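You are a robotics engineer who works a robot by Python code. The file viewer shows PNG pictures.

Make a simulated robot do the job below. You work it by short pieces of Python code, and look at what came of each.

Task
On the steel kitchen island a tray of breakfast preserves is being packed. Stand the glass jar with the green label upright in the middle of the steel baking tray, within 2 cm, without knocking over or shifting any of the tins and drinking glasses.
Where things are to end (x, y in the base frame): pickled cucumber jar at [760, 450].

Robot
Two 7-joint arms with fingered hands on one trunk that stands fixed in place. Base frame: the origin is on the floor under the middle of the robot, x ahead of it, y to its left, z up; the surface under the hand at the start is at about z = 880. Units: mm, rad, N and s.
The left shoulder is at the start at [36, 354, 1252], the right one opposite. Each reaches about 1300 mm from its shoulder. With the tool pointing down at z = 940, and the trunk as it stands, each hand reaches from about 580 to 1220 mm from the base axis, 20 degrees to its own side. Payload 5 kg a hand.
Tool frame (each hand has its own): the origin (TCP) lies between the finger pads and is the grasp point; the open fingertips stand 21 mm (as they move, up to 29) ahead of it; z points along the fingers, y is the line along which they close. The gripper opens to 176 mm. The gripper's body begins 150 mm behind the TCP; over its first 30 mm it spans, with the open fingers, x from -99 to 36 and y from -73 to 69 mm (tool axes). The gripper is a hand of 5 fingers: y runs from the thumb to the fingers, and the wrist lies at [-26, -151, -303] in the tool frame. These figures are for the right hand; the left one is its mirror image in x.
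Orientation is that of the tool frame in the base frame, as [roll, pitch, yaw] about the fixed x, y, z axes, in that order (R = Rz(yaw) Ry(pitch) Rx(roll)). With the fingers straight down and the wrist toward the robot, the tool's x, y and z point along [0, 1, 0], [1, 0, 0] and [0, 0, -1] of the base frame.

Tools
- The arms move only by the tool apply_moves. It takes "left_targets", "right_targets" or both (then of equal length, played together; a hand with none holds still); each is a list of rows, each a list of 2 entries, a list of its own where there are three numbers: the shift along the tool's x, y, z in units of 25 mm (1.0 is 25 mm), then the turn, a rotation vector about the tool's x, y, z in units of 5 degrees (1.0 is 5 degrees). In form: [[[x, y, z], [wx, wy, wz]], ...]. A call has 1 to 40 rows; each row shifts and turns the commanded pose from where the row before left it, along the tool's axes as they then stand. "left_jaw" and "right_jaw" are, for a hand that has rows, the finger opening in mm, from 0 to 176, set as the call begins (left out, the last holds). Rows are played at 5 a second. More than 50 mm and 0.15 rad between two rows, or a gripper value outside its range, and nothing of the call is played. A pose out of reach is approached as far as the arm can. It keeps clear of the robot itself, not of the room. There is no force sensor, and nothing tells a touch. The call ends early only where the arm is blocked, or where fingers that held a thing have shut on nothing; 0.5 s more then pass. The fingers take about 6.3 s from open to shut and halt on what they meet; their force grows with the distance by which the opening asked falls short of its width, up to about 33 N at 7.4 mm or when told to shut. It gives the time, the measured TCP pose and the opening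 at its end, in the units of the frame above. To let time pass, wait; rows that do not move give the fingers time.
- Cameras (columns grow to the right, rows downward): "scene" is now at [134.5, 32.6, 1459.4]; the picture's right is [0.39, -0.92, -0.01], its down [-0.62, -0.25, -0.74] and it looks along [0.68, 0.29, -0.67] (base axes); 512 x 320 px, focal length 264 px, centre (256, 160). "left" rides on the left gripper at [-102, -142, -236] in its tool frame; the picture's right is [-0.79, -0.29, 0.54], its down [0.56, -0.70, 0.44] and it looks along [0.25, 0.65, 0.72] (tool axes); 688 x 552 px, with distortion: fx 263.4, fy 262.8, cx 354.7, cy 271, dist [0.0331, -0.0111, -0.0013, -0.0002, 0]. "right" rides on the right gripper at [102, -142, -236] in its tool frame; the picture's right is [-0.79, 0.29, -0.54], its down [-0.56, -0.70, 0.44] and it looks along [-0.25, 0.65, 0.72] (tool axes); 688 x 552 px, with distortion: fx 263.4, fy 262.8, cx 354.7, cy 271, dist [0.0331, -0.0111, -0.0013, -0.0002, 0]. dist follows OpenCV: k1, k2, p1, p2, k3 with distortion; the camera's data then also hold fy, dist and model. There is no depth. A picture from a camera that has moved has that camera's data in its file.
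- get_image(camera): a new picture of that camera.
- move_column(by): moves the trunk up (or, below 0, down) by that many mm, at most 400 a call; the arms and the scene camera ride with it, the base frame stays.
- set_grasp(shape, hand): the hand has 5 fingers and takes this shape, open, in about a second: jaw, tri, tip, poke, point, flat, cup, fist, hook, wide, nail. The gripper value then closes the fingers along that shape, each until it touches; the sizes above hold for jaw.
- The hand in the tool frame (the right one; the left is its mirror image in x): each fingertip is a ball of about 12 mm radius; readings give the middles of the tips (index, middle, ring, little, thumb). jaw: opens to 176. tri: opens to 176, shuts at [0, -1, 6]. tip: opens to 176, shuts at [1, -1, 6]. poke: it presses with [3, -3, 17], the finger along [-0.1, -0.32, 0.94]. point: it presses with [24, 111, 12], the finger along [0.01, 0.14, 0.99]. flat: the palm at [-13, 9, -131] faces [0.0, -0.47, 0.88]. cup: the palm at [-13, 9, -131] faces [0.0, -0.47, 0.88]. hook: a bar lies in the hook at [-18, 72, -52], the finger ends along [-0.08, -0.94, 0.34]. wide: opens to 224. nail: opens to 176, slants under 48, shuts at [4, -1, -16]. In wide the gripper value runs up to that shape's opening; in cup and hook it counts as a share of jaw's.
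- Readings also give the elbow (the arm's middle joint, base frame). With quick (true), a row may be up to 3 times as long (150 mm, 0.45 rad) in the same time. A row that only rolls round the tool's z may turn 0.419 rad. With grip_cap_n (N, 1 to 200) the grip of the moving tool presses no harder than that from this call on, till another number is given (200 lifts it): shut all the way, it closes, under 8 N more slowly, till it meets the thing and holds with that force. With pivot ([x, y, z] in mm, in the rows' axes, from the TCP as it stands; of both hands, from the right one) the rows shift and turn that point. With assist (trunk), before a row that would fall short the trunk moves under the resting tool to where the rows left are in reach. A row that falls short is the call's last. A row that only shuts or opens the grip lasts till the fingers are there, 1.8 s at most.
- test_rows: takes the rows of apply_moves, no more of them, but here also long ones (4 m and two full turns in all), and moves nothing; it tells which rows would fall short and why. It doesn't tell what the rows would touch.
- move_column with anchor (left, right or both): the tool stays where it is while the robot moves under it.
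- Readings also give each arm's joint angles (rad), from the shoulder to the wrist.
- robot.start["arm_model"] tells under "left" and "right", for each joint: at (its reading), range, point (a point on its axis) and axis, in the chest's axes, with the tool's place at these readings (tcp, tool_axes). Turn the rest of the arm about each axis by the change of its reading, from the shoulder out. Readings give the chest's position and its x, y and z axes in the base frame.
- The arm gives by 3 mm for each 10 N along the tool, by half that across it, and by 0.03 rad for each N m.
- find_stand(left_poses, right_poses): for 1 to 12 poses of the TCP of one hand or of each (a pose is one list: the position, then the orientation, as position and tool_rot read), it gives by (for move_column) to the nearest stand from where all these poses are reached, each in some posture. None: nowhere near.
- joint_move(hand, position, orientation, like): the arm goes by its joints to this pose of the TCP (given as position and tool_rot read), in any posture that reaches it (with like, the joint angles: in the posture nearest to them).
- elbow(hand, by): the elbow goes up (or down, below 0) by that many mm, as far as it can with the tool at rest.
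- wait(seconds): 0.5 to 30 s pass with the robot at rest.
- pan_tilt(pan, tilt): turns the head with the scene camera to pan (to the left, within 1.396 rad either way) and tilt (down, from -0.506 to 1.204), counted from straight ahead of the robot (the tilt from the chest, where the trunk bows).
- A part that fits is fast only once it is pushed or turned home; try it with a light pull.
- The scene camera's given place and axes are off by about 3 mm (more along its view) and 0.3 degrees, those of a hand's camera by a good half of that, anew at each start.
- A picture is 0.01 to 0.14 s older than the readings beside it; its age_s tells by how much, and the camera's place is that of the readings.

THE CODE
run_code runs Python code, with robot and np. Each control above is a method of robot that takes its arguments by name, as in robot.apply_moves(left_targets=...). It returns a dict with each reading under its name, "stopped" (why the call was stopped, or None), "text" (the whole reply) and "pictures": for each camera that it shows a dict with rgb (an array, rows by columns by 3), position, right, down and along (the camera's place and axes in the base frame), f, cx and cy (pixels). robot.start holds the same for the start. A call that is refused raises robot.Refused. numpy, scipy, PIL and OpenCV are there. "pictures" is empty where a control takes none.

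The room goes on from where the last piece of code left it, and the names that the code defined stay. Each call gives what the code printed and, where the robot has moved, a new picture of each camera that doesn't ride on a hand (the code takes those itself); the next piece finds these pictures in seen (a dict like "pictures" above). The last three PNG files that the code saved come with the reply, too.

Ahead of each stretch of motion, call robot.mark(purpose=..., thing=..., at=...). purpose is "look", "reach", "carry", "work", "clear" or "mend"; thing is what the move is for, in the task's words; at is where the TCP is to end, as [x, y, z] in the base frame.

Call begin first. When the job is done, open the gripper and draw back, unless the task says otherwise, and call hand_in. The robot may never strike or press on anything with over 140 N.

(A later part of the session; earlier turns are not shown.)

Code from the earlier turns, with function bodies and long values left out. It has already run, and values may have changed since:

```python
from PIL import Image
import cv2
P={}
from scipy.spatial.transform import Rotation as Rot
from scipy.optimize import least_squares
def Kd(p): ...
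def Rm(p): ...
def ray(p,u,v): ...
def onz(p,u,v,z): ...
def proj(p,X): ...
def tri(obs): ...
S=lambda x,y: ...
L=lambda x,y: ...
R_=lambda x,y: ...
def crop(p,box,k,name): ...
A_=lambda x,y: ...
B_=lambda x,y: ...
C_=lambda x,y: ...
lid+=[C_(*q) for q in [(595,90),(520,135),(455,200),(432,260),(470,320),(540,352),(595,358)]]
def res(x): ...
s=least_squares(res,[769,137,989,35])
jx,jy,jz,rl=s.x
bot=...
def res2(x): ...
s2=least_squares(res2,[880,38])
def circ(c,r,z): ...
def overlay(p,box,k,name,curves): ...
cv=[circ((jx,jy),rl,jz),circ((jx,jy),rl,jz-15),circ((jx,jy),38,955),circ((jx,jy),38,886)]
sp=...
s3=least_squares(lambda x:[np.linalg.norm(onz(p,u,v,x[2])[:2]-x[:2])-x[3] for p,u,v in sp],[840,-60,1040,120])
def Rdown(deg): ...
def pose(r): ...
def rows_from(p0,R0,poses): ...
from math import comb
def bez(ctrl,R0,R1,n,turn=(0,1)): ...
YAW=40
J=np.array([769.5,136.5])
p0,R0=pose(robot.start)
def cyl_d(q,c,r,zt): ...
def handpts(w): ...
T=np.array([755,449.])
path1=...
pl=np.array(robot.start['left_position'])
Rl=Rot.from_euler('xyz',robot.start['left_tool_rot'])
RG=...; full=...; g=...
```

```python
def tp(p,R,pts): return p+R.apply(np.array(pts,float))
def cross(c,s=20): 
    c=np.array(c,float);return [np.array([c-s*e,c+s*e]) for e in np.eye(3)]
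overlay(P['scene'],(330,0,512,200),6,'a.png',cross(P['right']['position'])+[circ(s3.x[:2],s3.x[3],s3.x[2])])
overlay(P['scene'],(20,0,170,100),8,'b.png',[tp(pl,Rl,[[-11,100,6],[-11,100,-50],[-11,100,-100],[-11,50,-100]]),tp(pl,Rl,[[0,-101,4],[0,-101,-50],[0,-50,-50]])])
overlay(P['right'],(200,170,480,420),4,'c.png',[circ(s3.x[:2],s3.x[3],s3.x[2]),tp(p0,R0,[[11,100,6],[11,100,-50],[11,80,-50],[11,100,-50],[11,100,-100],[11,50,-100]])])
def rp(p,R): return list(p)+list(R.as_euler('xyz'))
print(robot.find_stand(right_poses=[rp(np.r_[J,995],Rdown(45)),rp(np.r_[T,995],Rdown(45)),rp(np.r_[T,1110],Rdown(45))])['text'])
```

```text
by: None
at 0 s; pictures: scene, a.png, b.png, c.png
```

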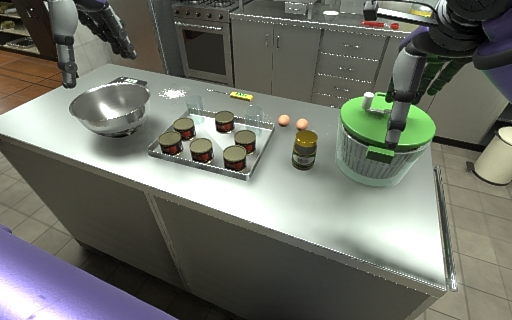

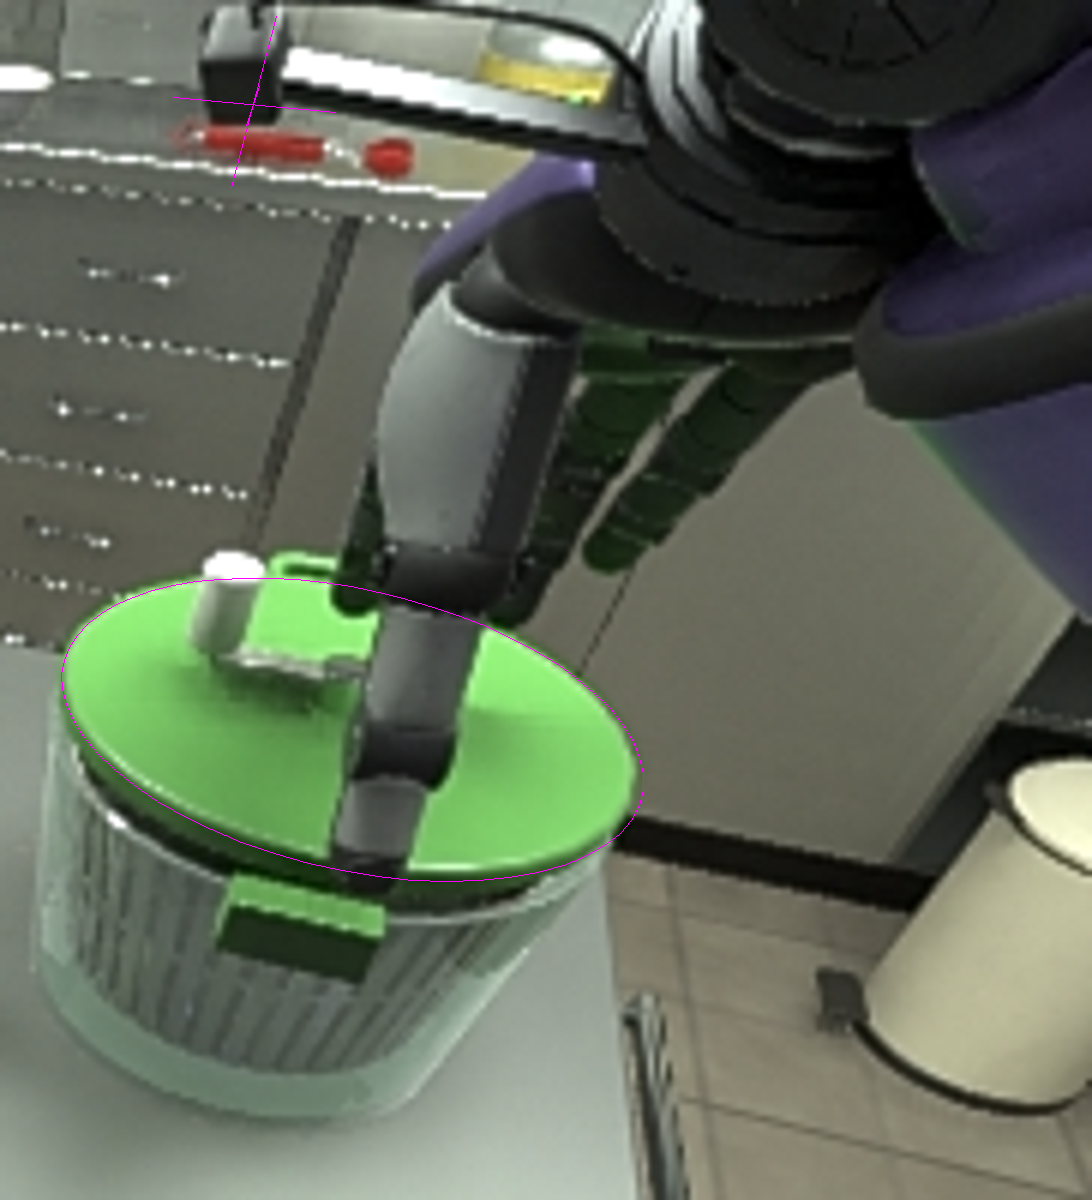

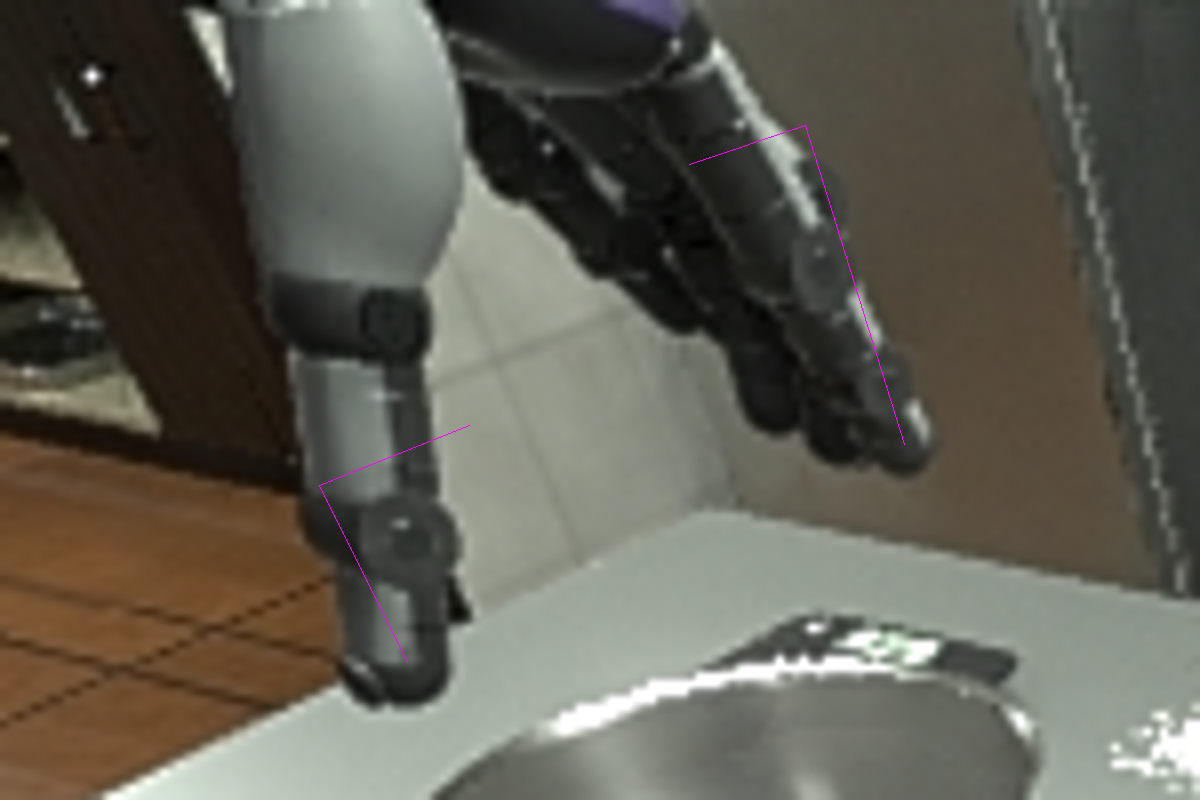

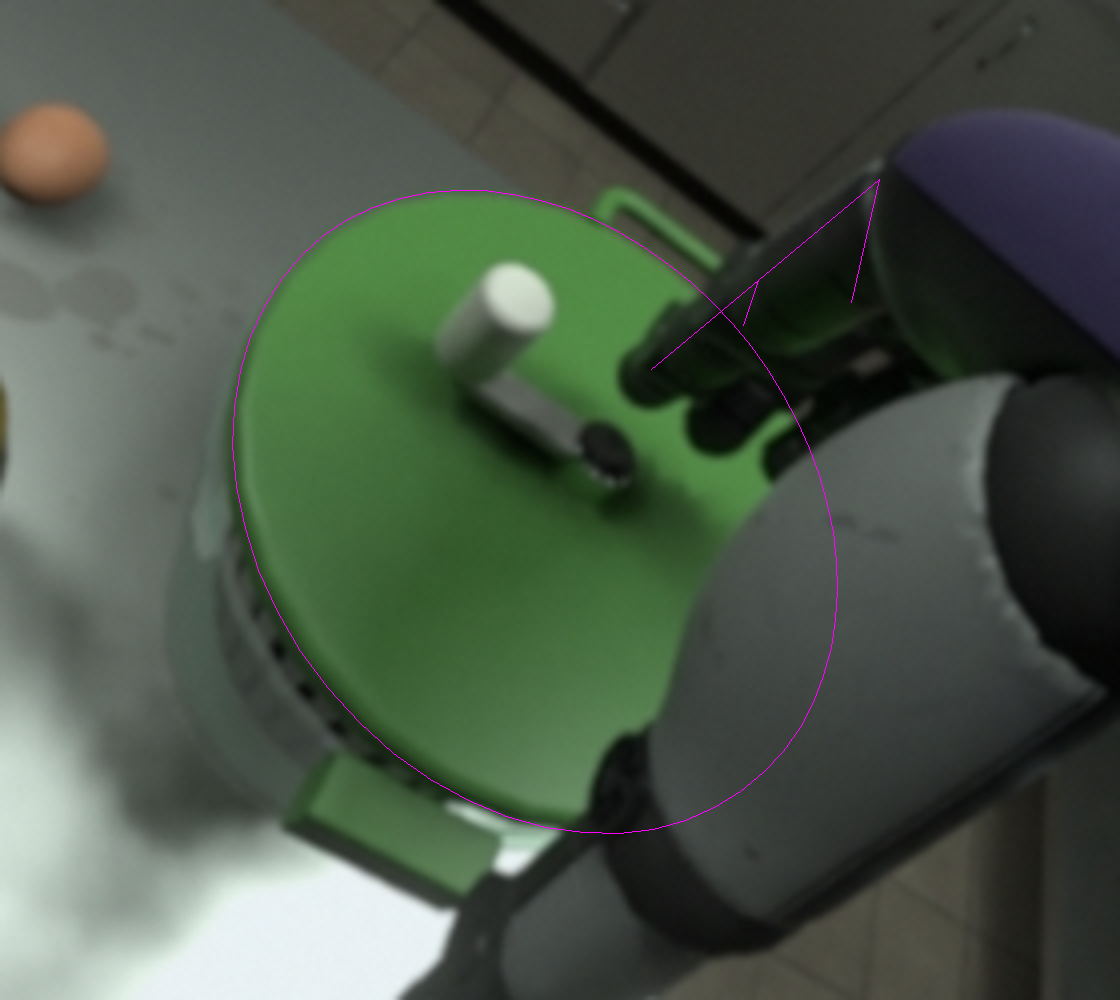

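```python
def lpose(r): return np.array(r['left_position'],float),Rot.from_euler('xyz',r['left_tool_rot'])
RG=Rdown(-17);RP=Rdown(-28)
g=np.r_[J,0]+RG.apply([-3,0,0])
pre=np.r_[g[:2],1042]
path1=bez([pl,[680,520,1165],[765,300,1110],[g[0],g[1]+35,1075],pre],Rl,RG,21,(0,0.8))
full=path1+[(np.r_[g[:2],990],RG),(np.r_[g[:2],1030],RG),(np.r_[g[:2]+[0,50],1075],RG),(np.r_[g[:2]+[0,120],1100],RG),(np.r_[T,1100],RP),(np.r_[T,990],RP),(np.r_[T,1150],RP)]
t=robot.test_rows(left_targets=rows_from(pl,Rl,full))['text'];print(t)
camR=P['right']['position']-12*P['right']['along']
for p,R in path1[8:]:
    c=p+R.apply(np.array([-102,-142,-236])-12*np.array([.25,.65,.72]))
    print(p.round(),c.round(),round(np.linalg.norm(c-camR)))
if t.startswith('every row'):
    robot.mark(purpose='reach',thing='glass jar with the green label',at=pre.tolist())
    r=robot.apply_moves(left_targets=rows_from(pl,Rl,path1),left_jaw=92)
    print(r['text'])
    Q={c:robot.get_image(camera=c)['pictures'][c] for c in('left','right')}
    crop(Q['left'],(0,0,688,552),2,'l.png');crop(Q['right'],(0,100,400,450),3,'r.png')
```

```text
every row is in reach
left fingertips at the last pose, as now bent (base frame): [[837.0, 393.0, 1145.0], [851.0, 419.0, 1144.0], [865.0, 444.0, 1152.0], [875.0, 469.0, 1184.0], [665.0, 497.0, 1147.0]]
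[ 696.  468. 1144.] [ 533.  385. 1389.] 352
[ 709.  428. 1136.] [ 544.  349. 1381.] 314
[ 722.  386. 1127.] [ 554.  313. 1372.] 275
[ 733.  345. 1117.] [ 564.  277. 1362.] 237
[ 743.  306. 1107.] [ 572.  241. 1352.] 201
[ 752.  268. 1097.] [ 579.  208. 1341.] 168
[ 758.  234. 1087.] [ 584.  177. 1331.] 138
[ 763.  204. 1077.] [ 589.  147. 1321.] 111
[ 766.  178. 1067.] [ 592.  121. 1311.] 92
[ 768.  158. 1058.] [ 594.  101. 1302.] 81
[ 768.  144. 1050.] [ 595.   87. 1295.] 78
[ 769.  136. 1044.] [ 595.   79. 1289.] 79
[ 769.  134. 1042.] [ 595.   77. 1287.] 80
t: 5.5
left_position: [767.2, 134.7, 1045.5]
left_tool_rot: [3.137, -0.004, 1.277]
left_width: 91.7
left_shape: jaw
left_fingertips: [[-9.7, 58.5, 7.1], [19.2, 59.2, 7.0], [47.9, 59.5, 0.4], [73.9, 62.8, -20.9], [-0.2, -59.7, 4.6]]
left_joint angles: [1.237, 0.475, -0.848, 1.944, 0.84, -1.747, 0.764]
left_elbow: [468.0, 555.8, 1096.9]
right_position: [761.7, -61.1, 1111.8]
right_tool_rot: [-3.14, 0.0, 1.569]
right_width: 175.3
right_shape: jaw
right_fingertips: [[10.8, 99.8, 6.3], [-18.5, 99.7, 6.9], [-48.5, 101.2, -0.5], [-74.8, 97.7, -31.3], [0.2, -101.3, 4.0]]
right_joint angles: [1.372, 0.25, -0.887, 1.845, 0.714, -2.016, 1.066]
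right_elbow: [515.2, -451.1, 1146.9]
left joints allow a turn about the tool's z of: [3.316, -0.698]
trunk travel left (down, up): [-411.0, 390.0]
chest position: [33.3, 0.3, 1253.7]
chest axes: [[0.9969, -0.0002, -0.0785], [0.0002, 1.0, 0.0], [0.0785, 0.0, 0.9969]]
head pan, tilt: [0.396, 0.719]
at 5 s; pictures: scene, l.png, r.png
```

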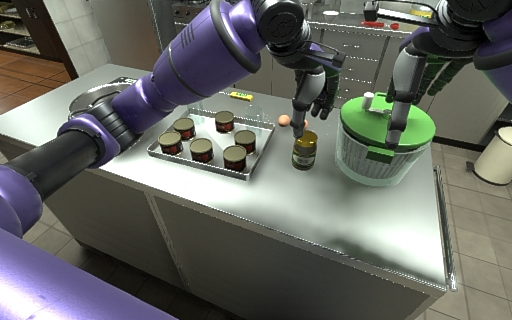

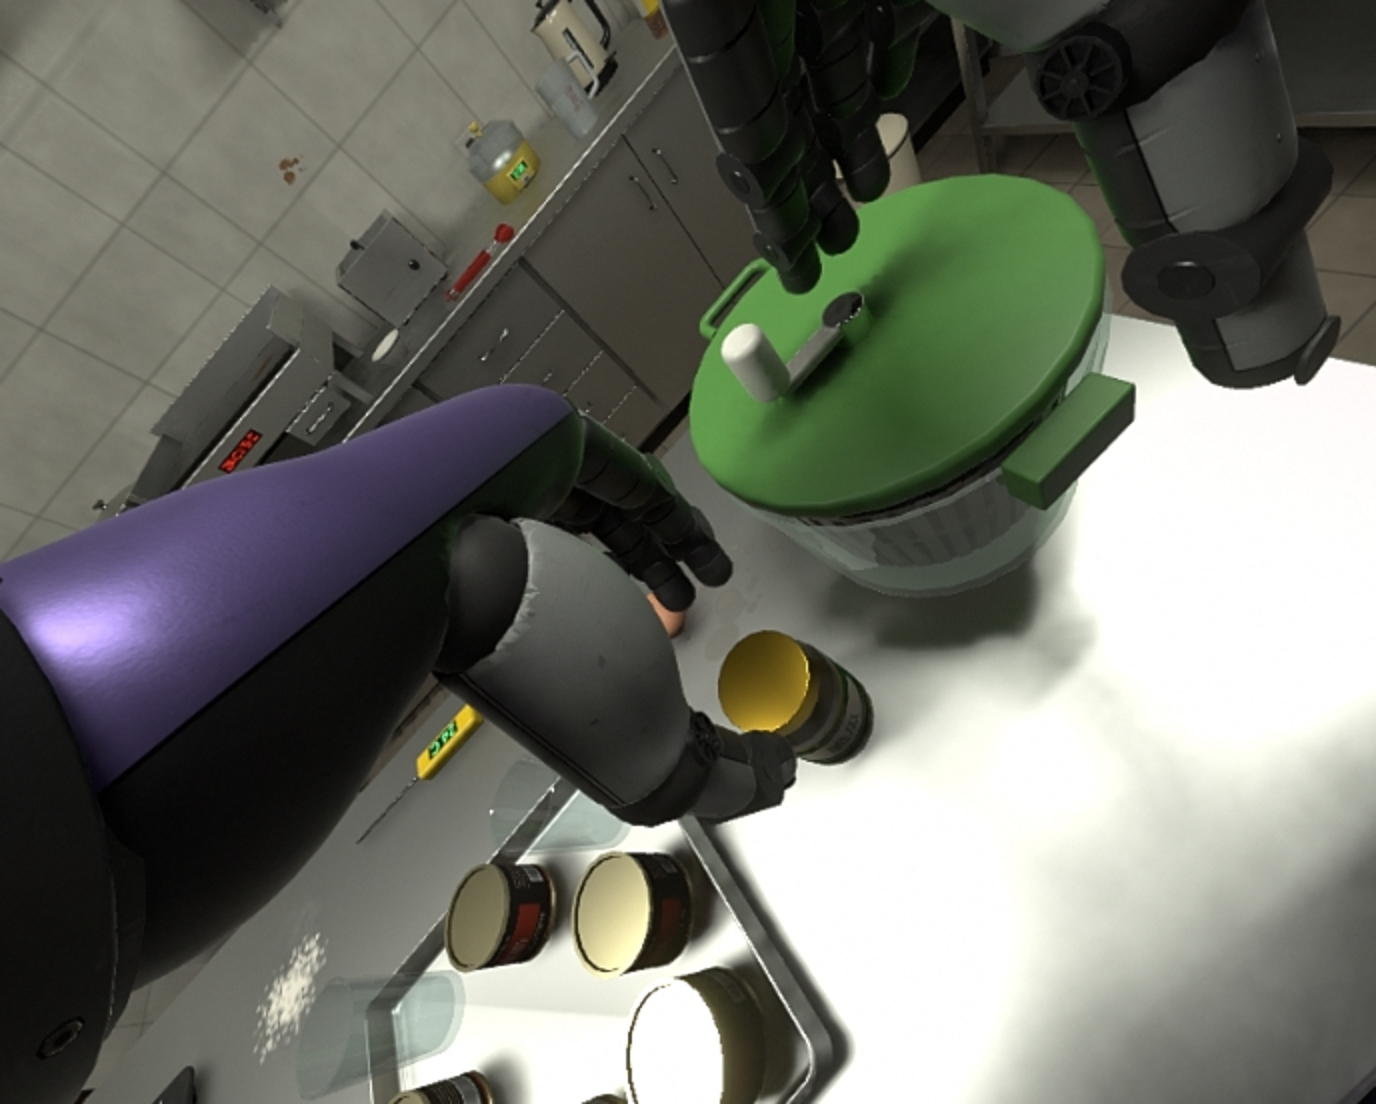

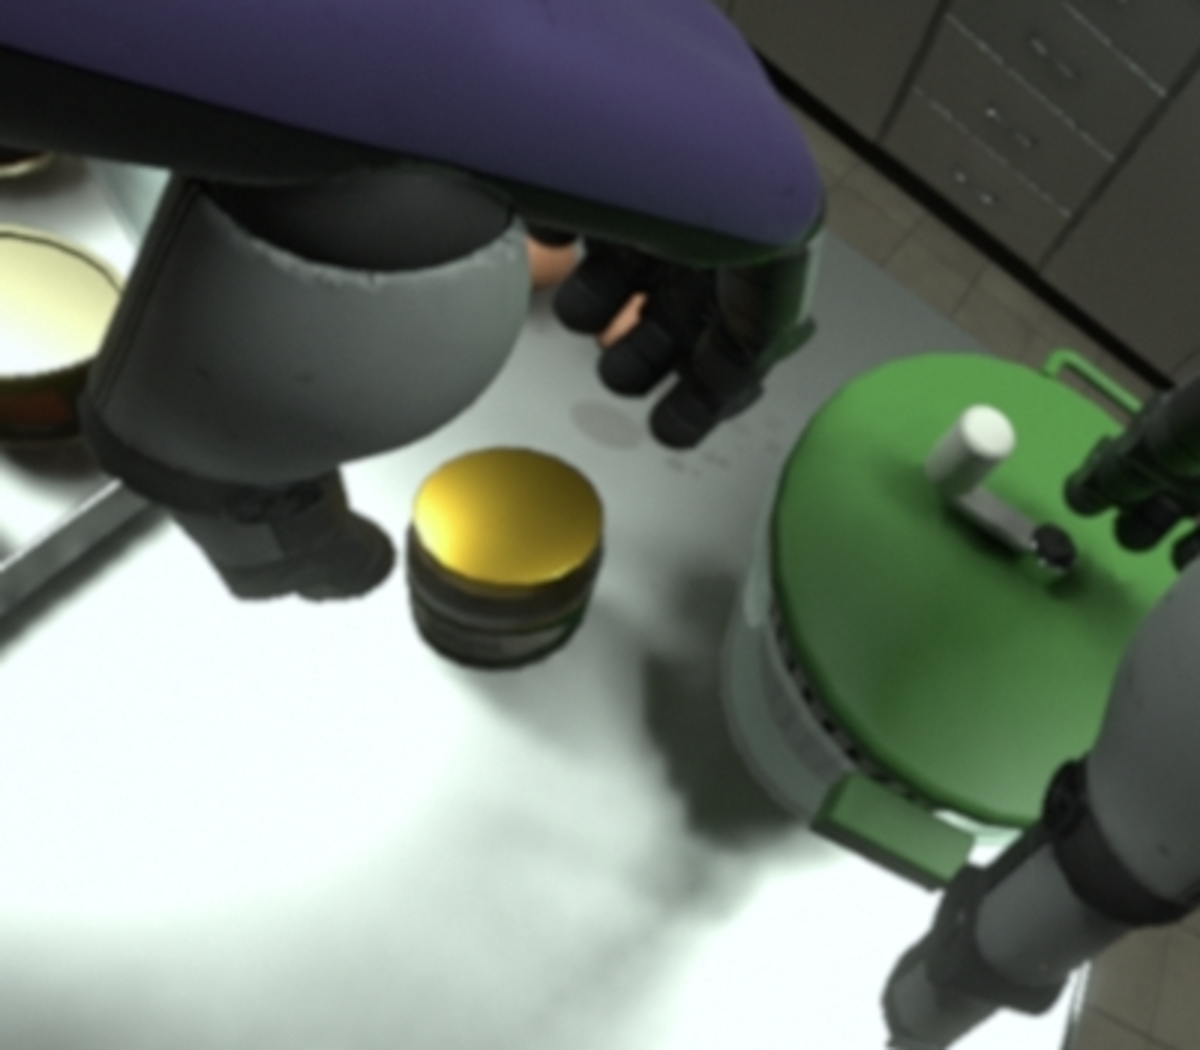

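```python
L2=lambda x,y:(Q['left'],x/2-.5,y/2-.5)
L=lambda x,y:(P['left'],x/2-.5,y/2-.5)
print('lid',tri([L2(764,681),R_(339,544),S(1061,398)]))
print('far',tri([S(567,281),L(953,425),L2(477,917)]),tri([L(953,425),L2(477,917)]))
print('right',tri([S(690,402),L(1137,391),L2(612,914)]),tri([L(1137,391),L2(612,914)]))
print('bowl',[onz(P['scene'],u,v,1000).round() for u,v in[(70,108),(150,95),(100,120),(120,85)]])
cv=[circ(J,31,990),circ(J,31,975),circ(J,35,955),circ(J,35,886)]
overlay(Q['left'],(330,270,460,410),8,'a.png',cv)
tins={'far':(841.3,452.9),'left':(746.5,562.2),'nl':(659.8,557.7),'near':(666.9,443.5),'nr':(673.4,328.9),'right':(759.2,334.2)}
cv=[circ(c,34,939) for c in tins.values()]+[circ(c,34,886) for c in tins.values()]
overlay(Q['left'],(180,400,430,552),5,'b.png',cv)
overlay(P['left'],(400,140,688,370),5,'c.png',cv)
```

```text
lid (array([769.4, 137.3, 988.5]), [array([-0.3,  0.9]), array([ 0.5, -0.1]), array([0.2, 0. ])])
far (array([843.2, 453.2, 937.9]), [array([ 0.5, -0.6]), array([0., 1.]), array([0.3, 0.4])]) (array([843.7, 452.3, 939.4]), [array([0.2, 0.1]), array([-0.2, -0.2])])
right (array([761.1, 334.1, 938.2]), [array([ 0.6, -0.6]), array([-0.2,  1.2]), array([0.3, 0.7])]) (array([761.7, 333.1, 939.8]), [array([0.2, 0.1]), array([-0.2, -0.2])])
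bowl [array([ 608.,  907., 1000.]), array([ 781.,  717., 1000.]), array([ 591.,  757., 1000.]), array([ 802.,  876., 1000.])]
at 5 s; pictures: a.png, b.png, c.png
```

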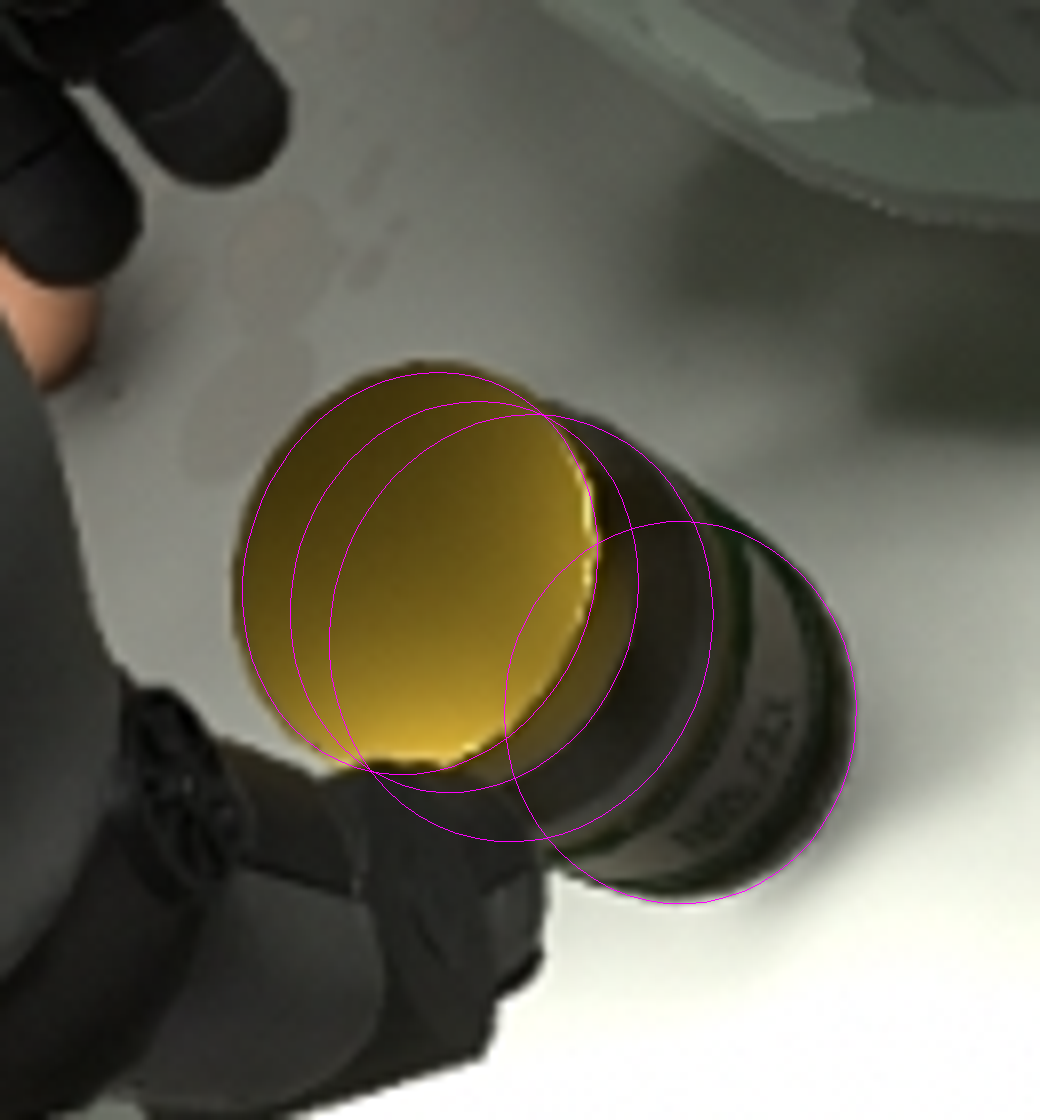

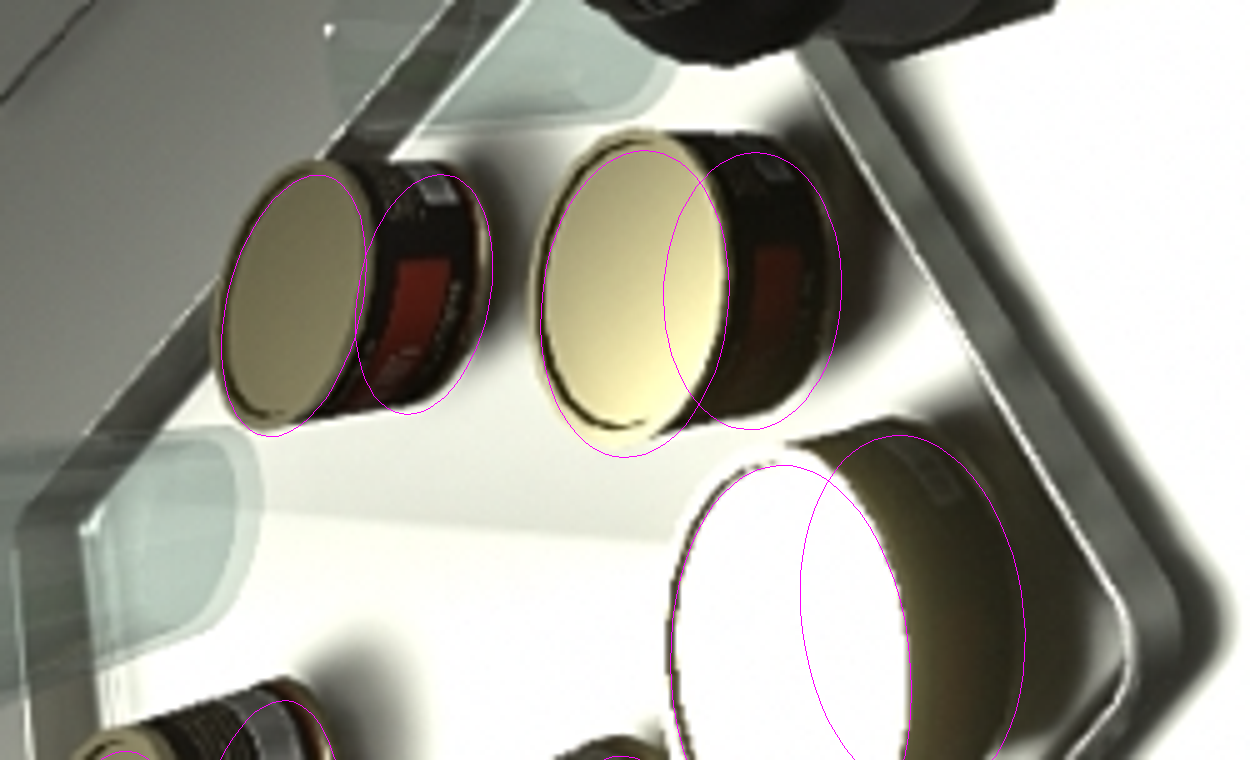

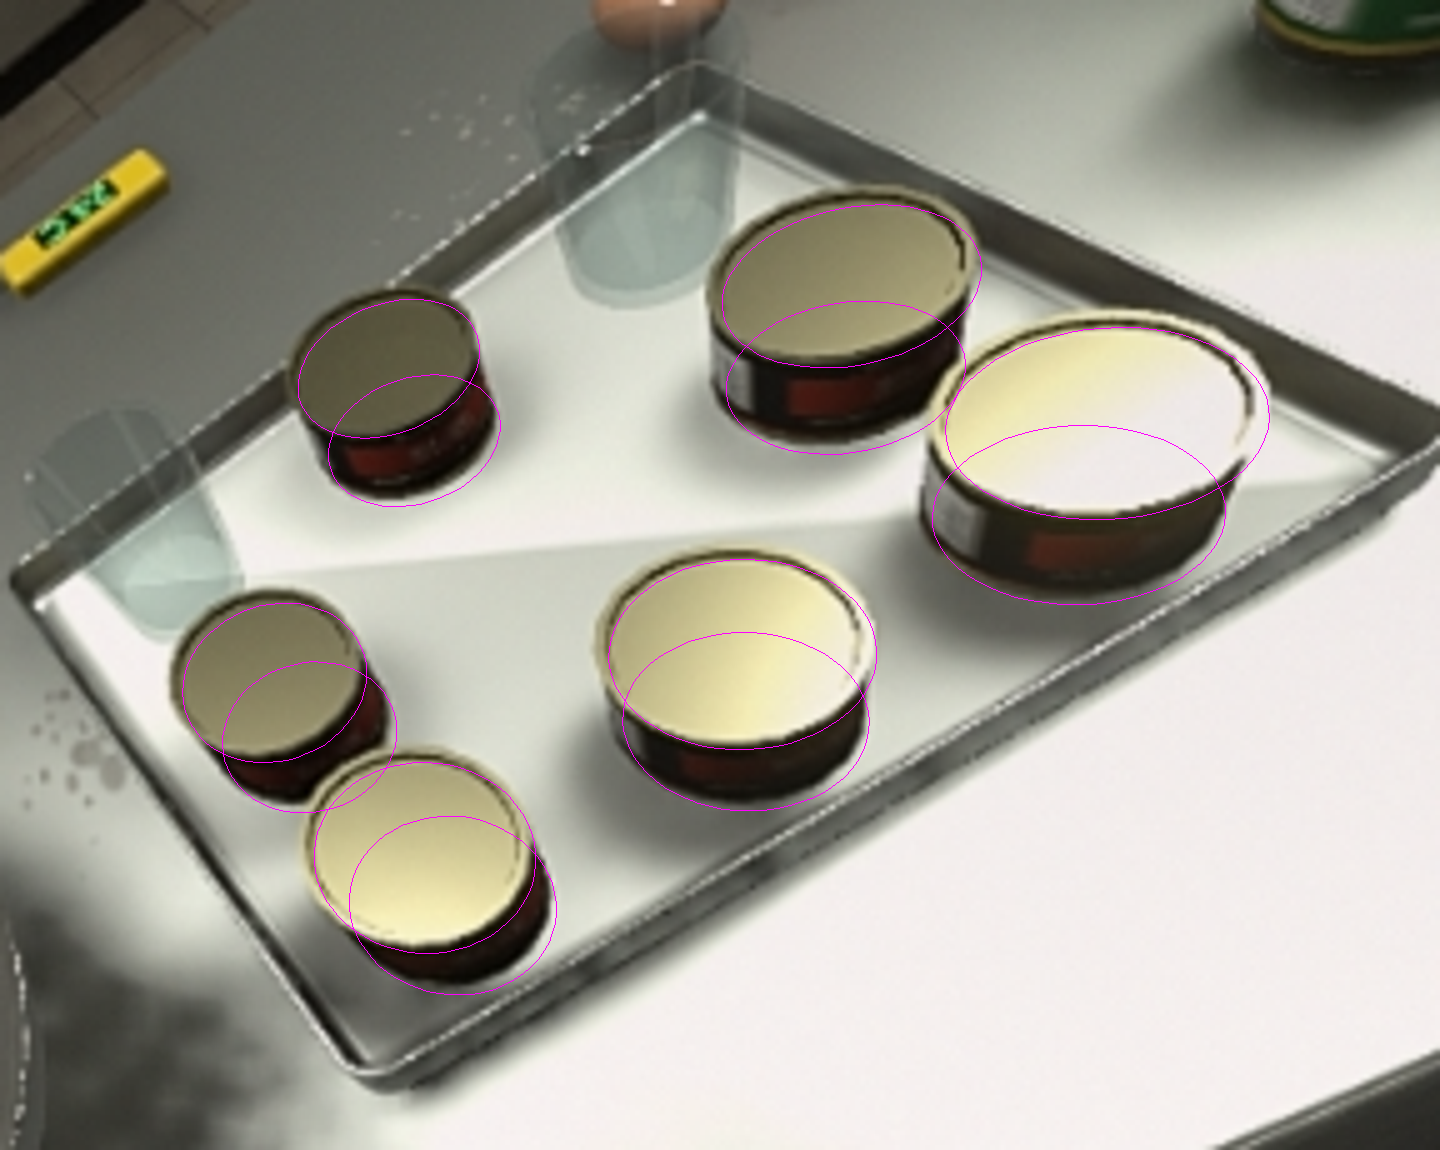

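```python
J=np.array([770.2,137.0])
pc,Rc=lpose(r)
gp=np.r_[J,987]+RG.apply([-3.5,0,0])
robot.mark(purpose='reach',thing='glass jar with the green label',at=gp.tolist())
r=robot.apply_moves(left_targets=rows_from(pc,Rc,bez([pc,gp],Rc,Rc,6)))
print(gp,r['text'])
Q2={c:robot.get_image(camera=c)['pictures'][c] for c in('left','right','scene')}
crop(Q2['left'],(280,200,480,440),5,'l.png');crop(Q2['right'],(60,180,300,380),5,'r.png');crop(Q2['scene'],(260,90,360,180),10,'s.png')
```

```text
[769.17669903 133.65293335 987.        ] t: 7.1
left_position: [770.7, 132.0, 985.5]
left_tool_rot: [3.139, 0.0, 1.276]
left_width: 91.7
left_shape: jaw
left_fingertips: [[-9.7, 58.5, 7.1], [19.2, 59.2, 7.0], [47.9, 59.5, 0.4], [73.9, 62.8, -20.9], [-0.2, -59.7, 4.6]]
left_joint angles: [1.162, 0.499, -0.887, 1.953, 0.782, -1.669, 0.768]
left_elbow: [449.3, 568.9, 1069.7]
right_position: [761.9, -61.3, 1111.7]
right_tool_rot: [-3.14, 0.0, 1.569]
right_width: 175.3
right_shape: jaw
right_fingertips: [[10.8, 99.8, 6.3], [-18.5, 99.7, 6.9], [-48.5, 101.2, -0.5], [-74.8, 97.7, -31.3], [0.2, -101.3, 4.0]]
right_joint angles: [1.372, 0.25, -0.887, 1.845, 0.714, -2.016, 1.066]
right_elbow: [515.2, -451.1, 1146.9]
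left joints allow a turn about the tool's z of: [3.491, -1.396]
trunk travel left (down, up): [-411.0, 390.0]
chest position: [33.5, 0.2, 1253.6]
chest axes: [[0.9969, -0.0002, -0.0787], [0.0002, 1.0, 0.0001], [0.0787, -0.0001, 0.9969]]
head pan, tilt: [0.396, 0.719]
at 7 s; pictures: scene, l.png, r.png, s.png
```

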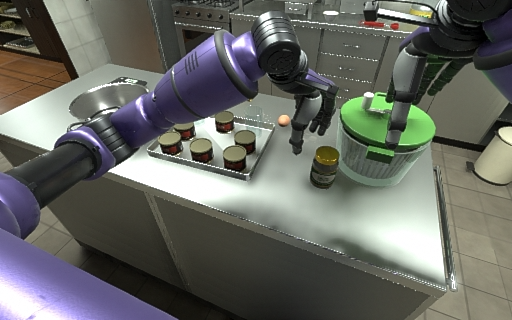

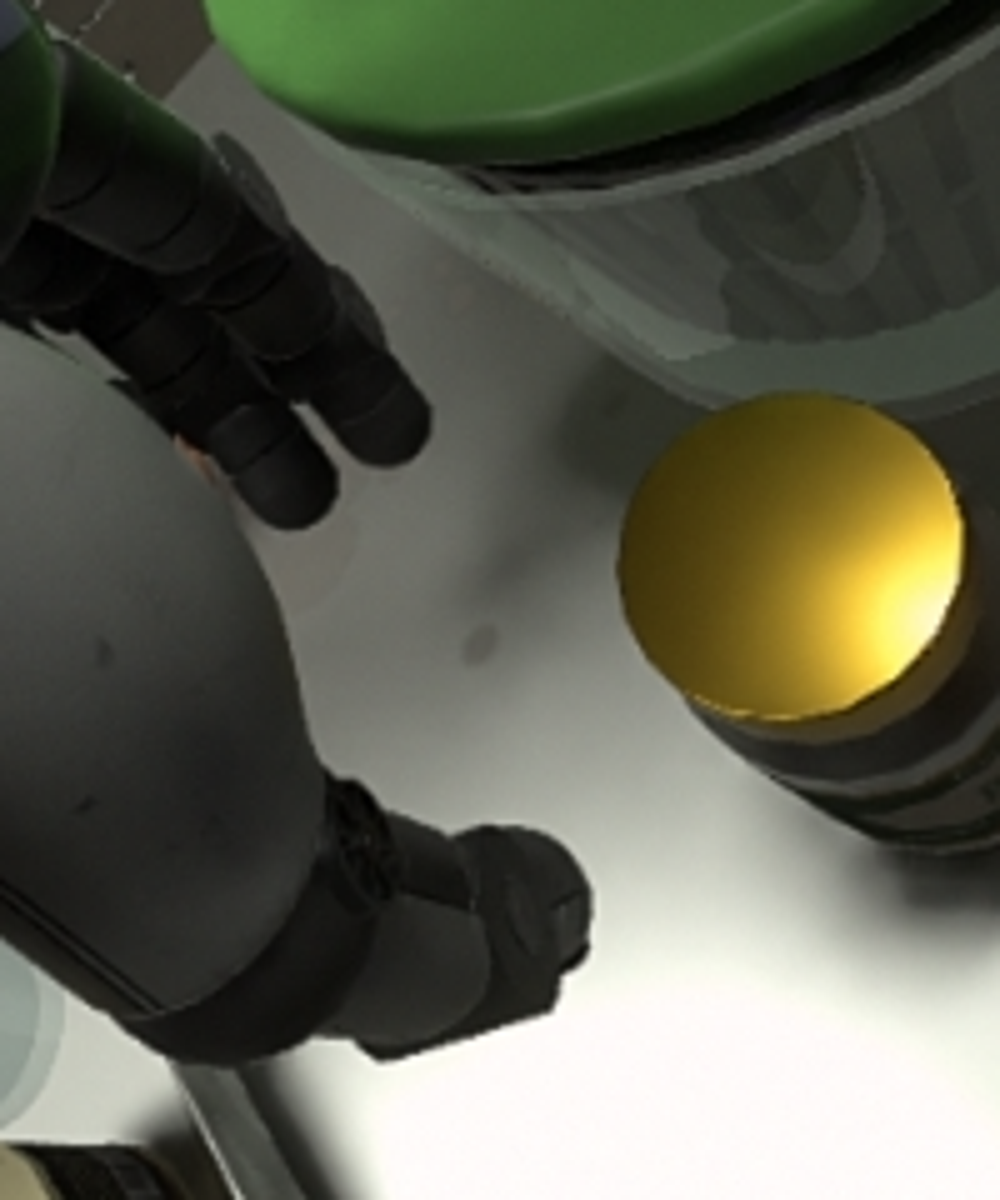

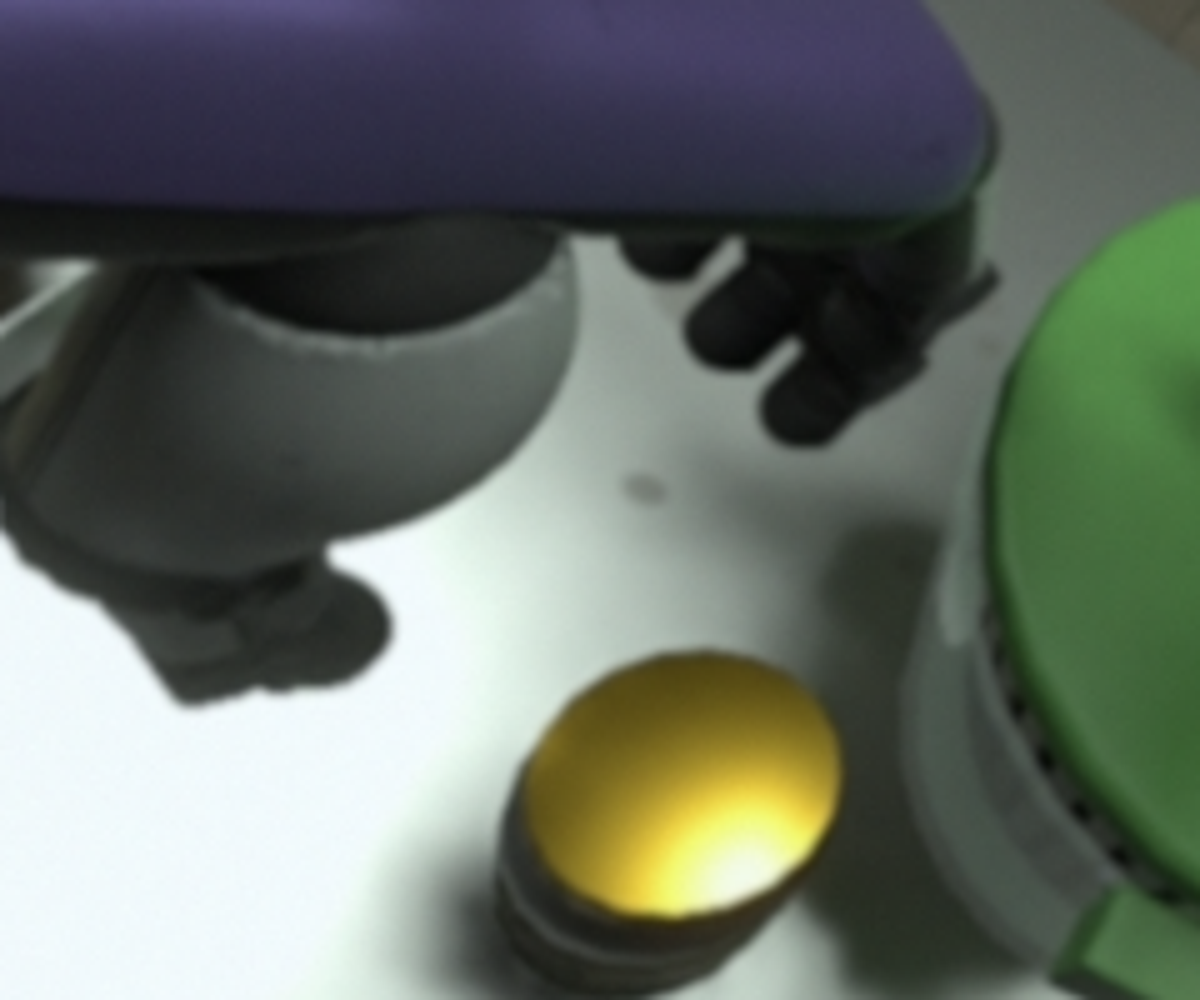

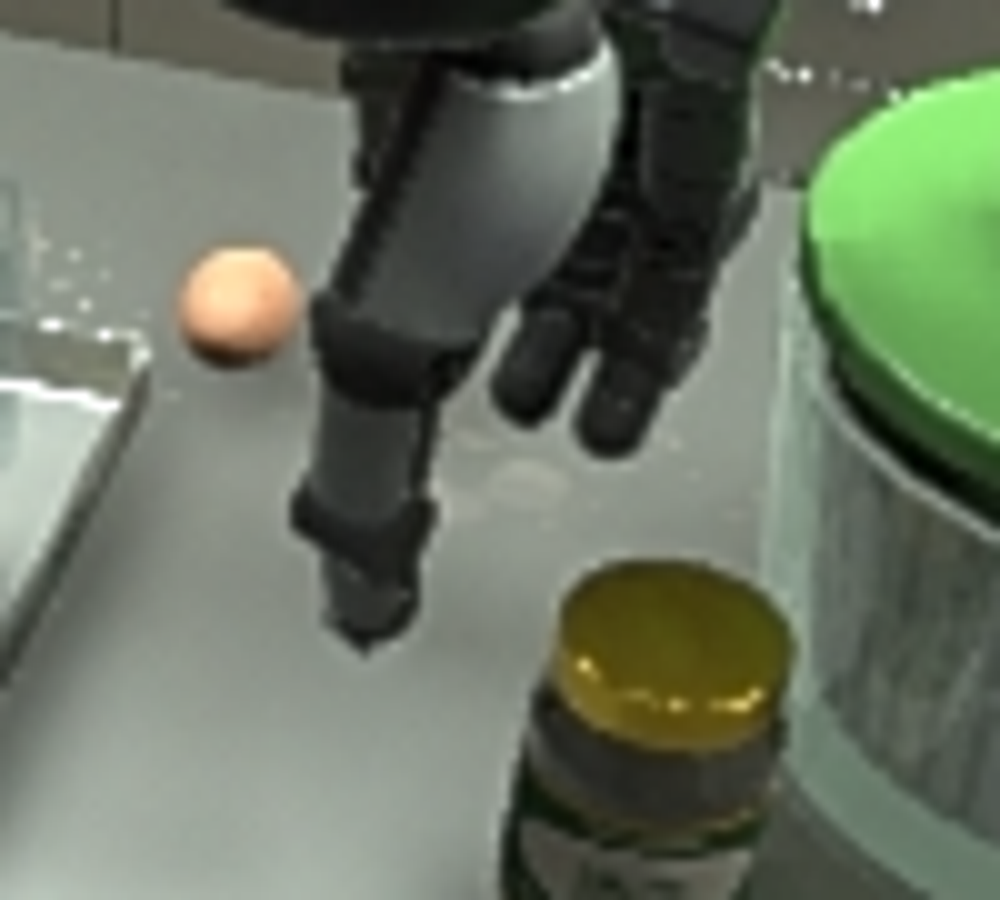

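```python
Q3={c:robot.get_image(camera=c)['pictures'][c] for c in('left','right','scene')}
l3=lambda x,y:(Q2['left'],280+x/5-.5,200+y/5-.5)
r3=lambda x,y:(Q2['right'],60+x/5-.5,180+y/5-.5)
s3_=lambda x,y:(Q2['scene'],260+x/10,90+y/10)
X,e=tri([l3(790,555),r3(684,783),s3_(675,635)]);print(X,e)
pts=[l3(*q) for q in [(800,392),(890,413),(950,480),(963,550),(940,630),(870,693),(780,720),(690,695),(630,625),(618,560),(650,465),(720,410)]]
pr=[r3(*q) for q in [(700,650),(790,680),(840,760),(825,835),(750,900),(660,917),(570,885),(527,800),(550,725),(620,668)]]
for pp in(pts,pr):
    s=least_squares(lambda x:[np.linalg.norm(onz(p,u,v,989.5)[:2]-x[:2])-x[2] for p,u,v in pp],[X[0],X[1],31]);print(s.x,np.round(s.fun,1))
cv=[circ(X,31,990),circ(X,35,955),circ(X,35,886),circ(s3.x[:2],s3.x[3],s3.x[2])]+[circ(c,35,939) for c in tins.values()]
overlay(Q3['left'],(0,0,688,552),2,'l.png',cv);overlay(Q3['right'],(0,100,450,500),3,'r.png',cv[:4]);overlay(Q3['scene'],(130,70,450,220),4,'s.png',cv)
```

```text
[717.2  64.4 987.6] [array([0. , 2.5]), array([ 0.5, -0.6]), array([ 0.7, -0.1])]
[720.87355663  62.9124689   32.01024195] [-0.3  0.3  0.1 -0.1  0.1 -0.4  0.2  0.1 -0.1 -0.2  0.3 -0.1]
[717.6629905   63.18216588  31.58090364] [ 0.3 -0.7 -0.2  0.5  0.3 -0.2 -0.3 -0.2  0.2  0.3]
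at 7 s; pictures: l.png, r.png, s.png
```

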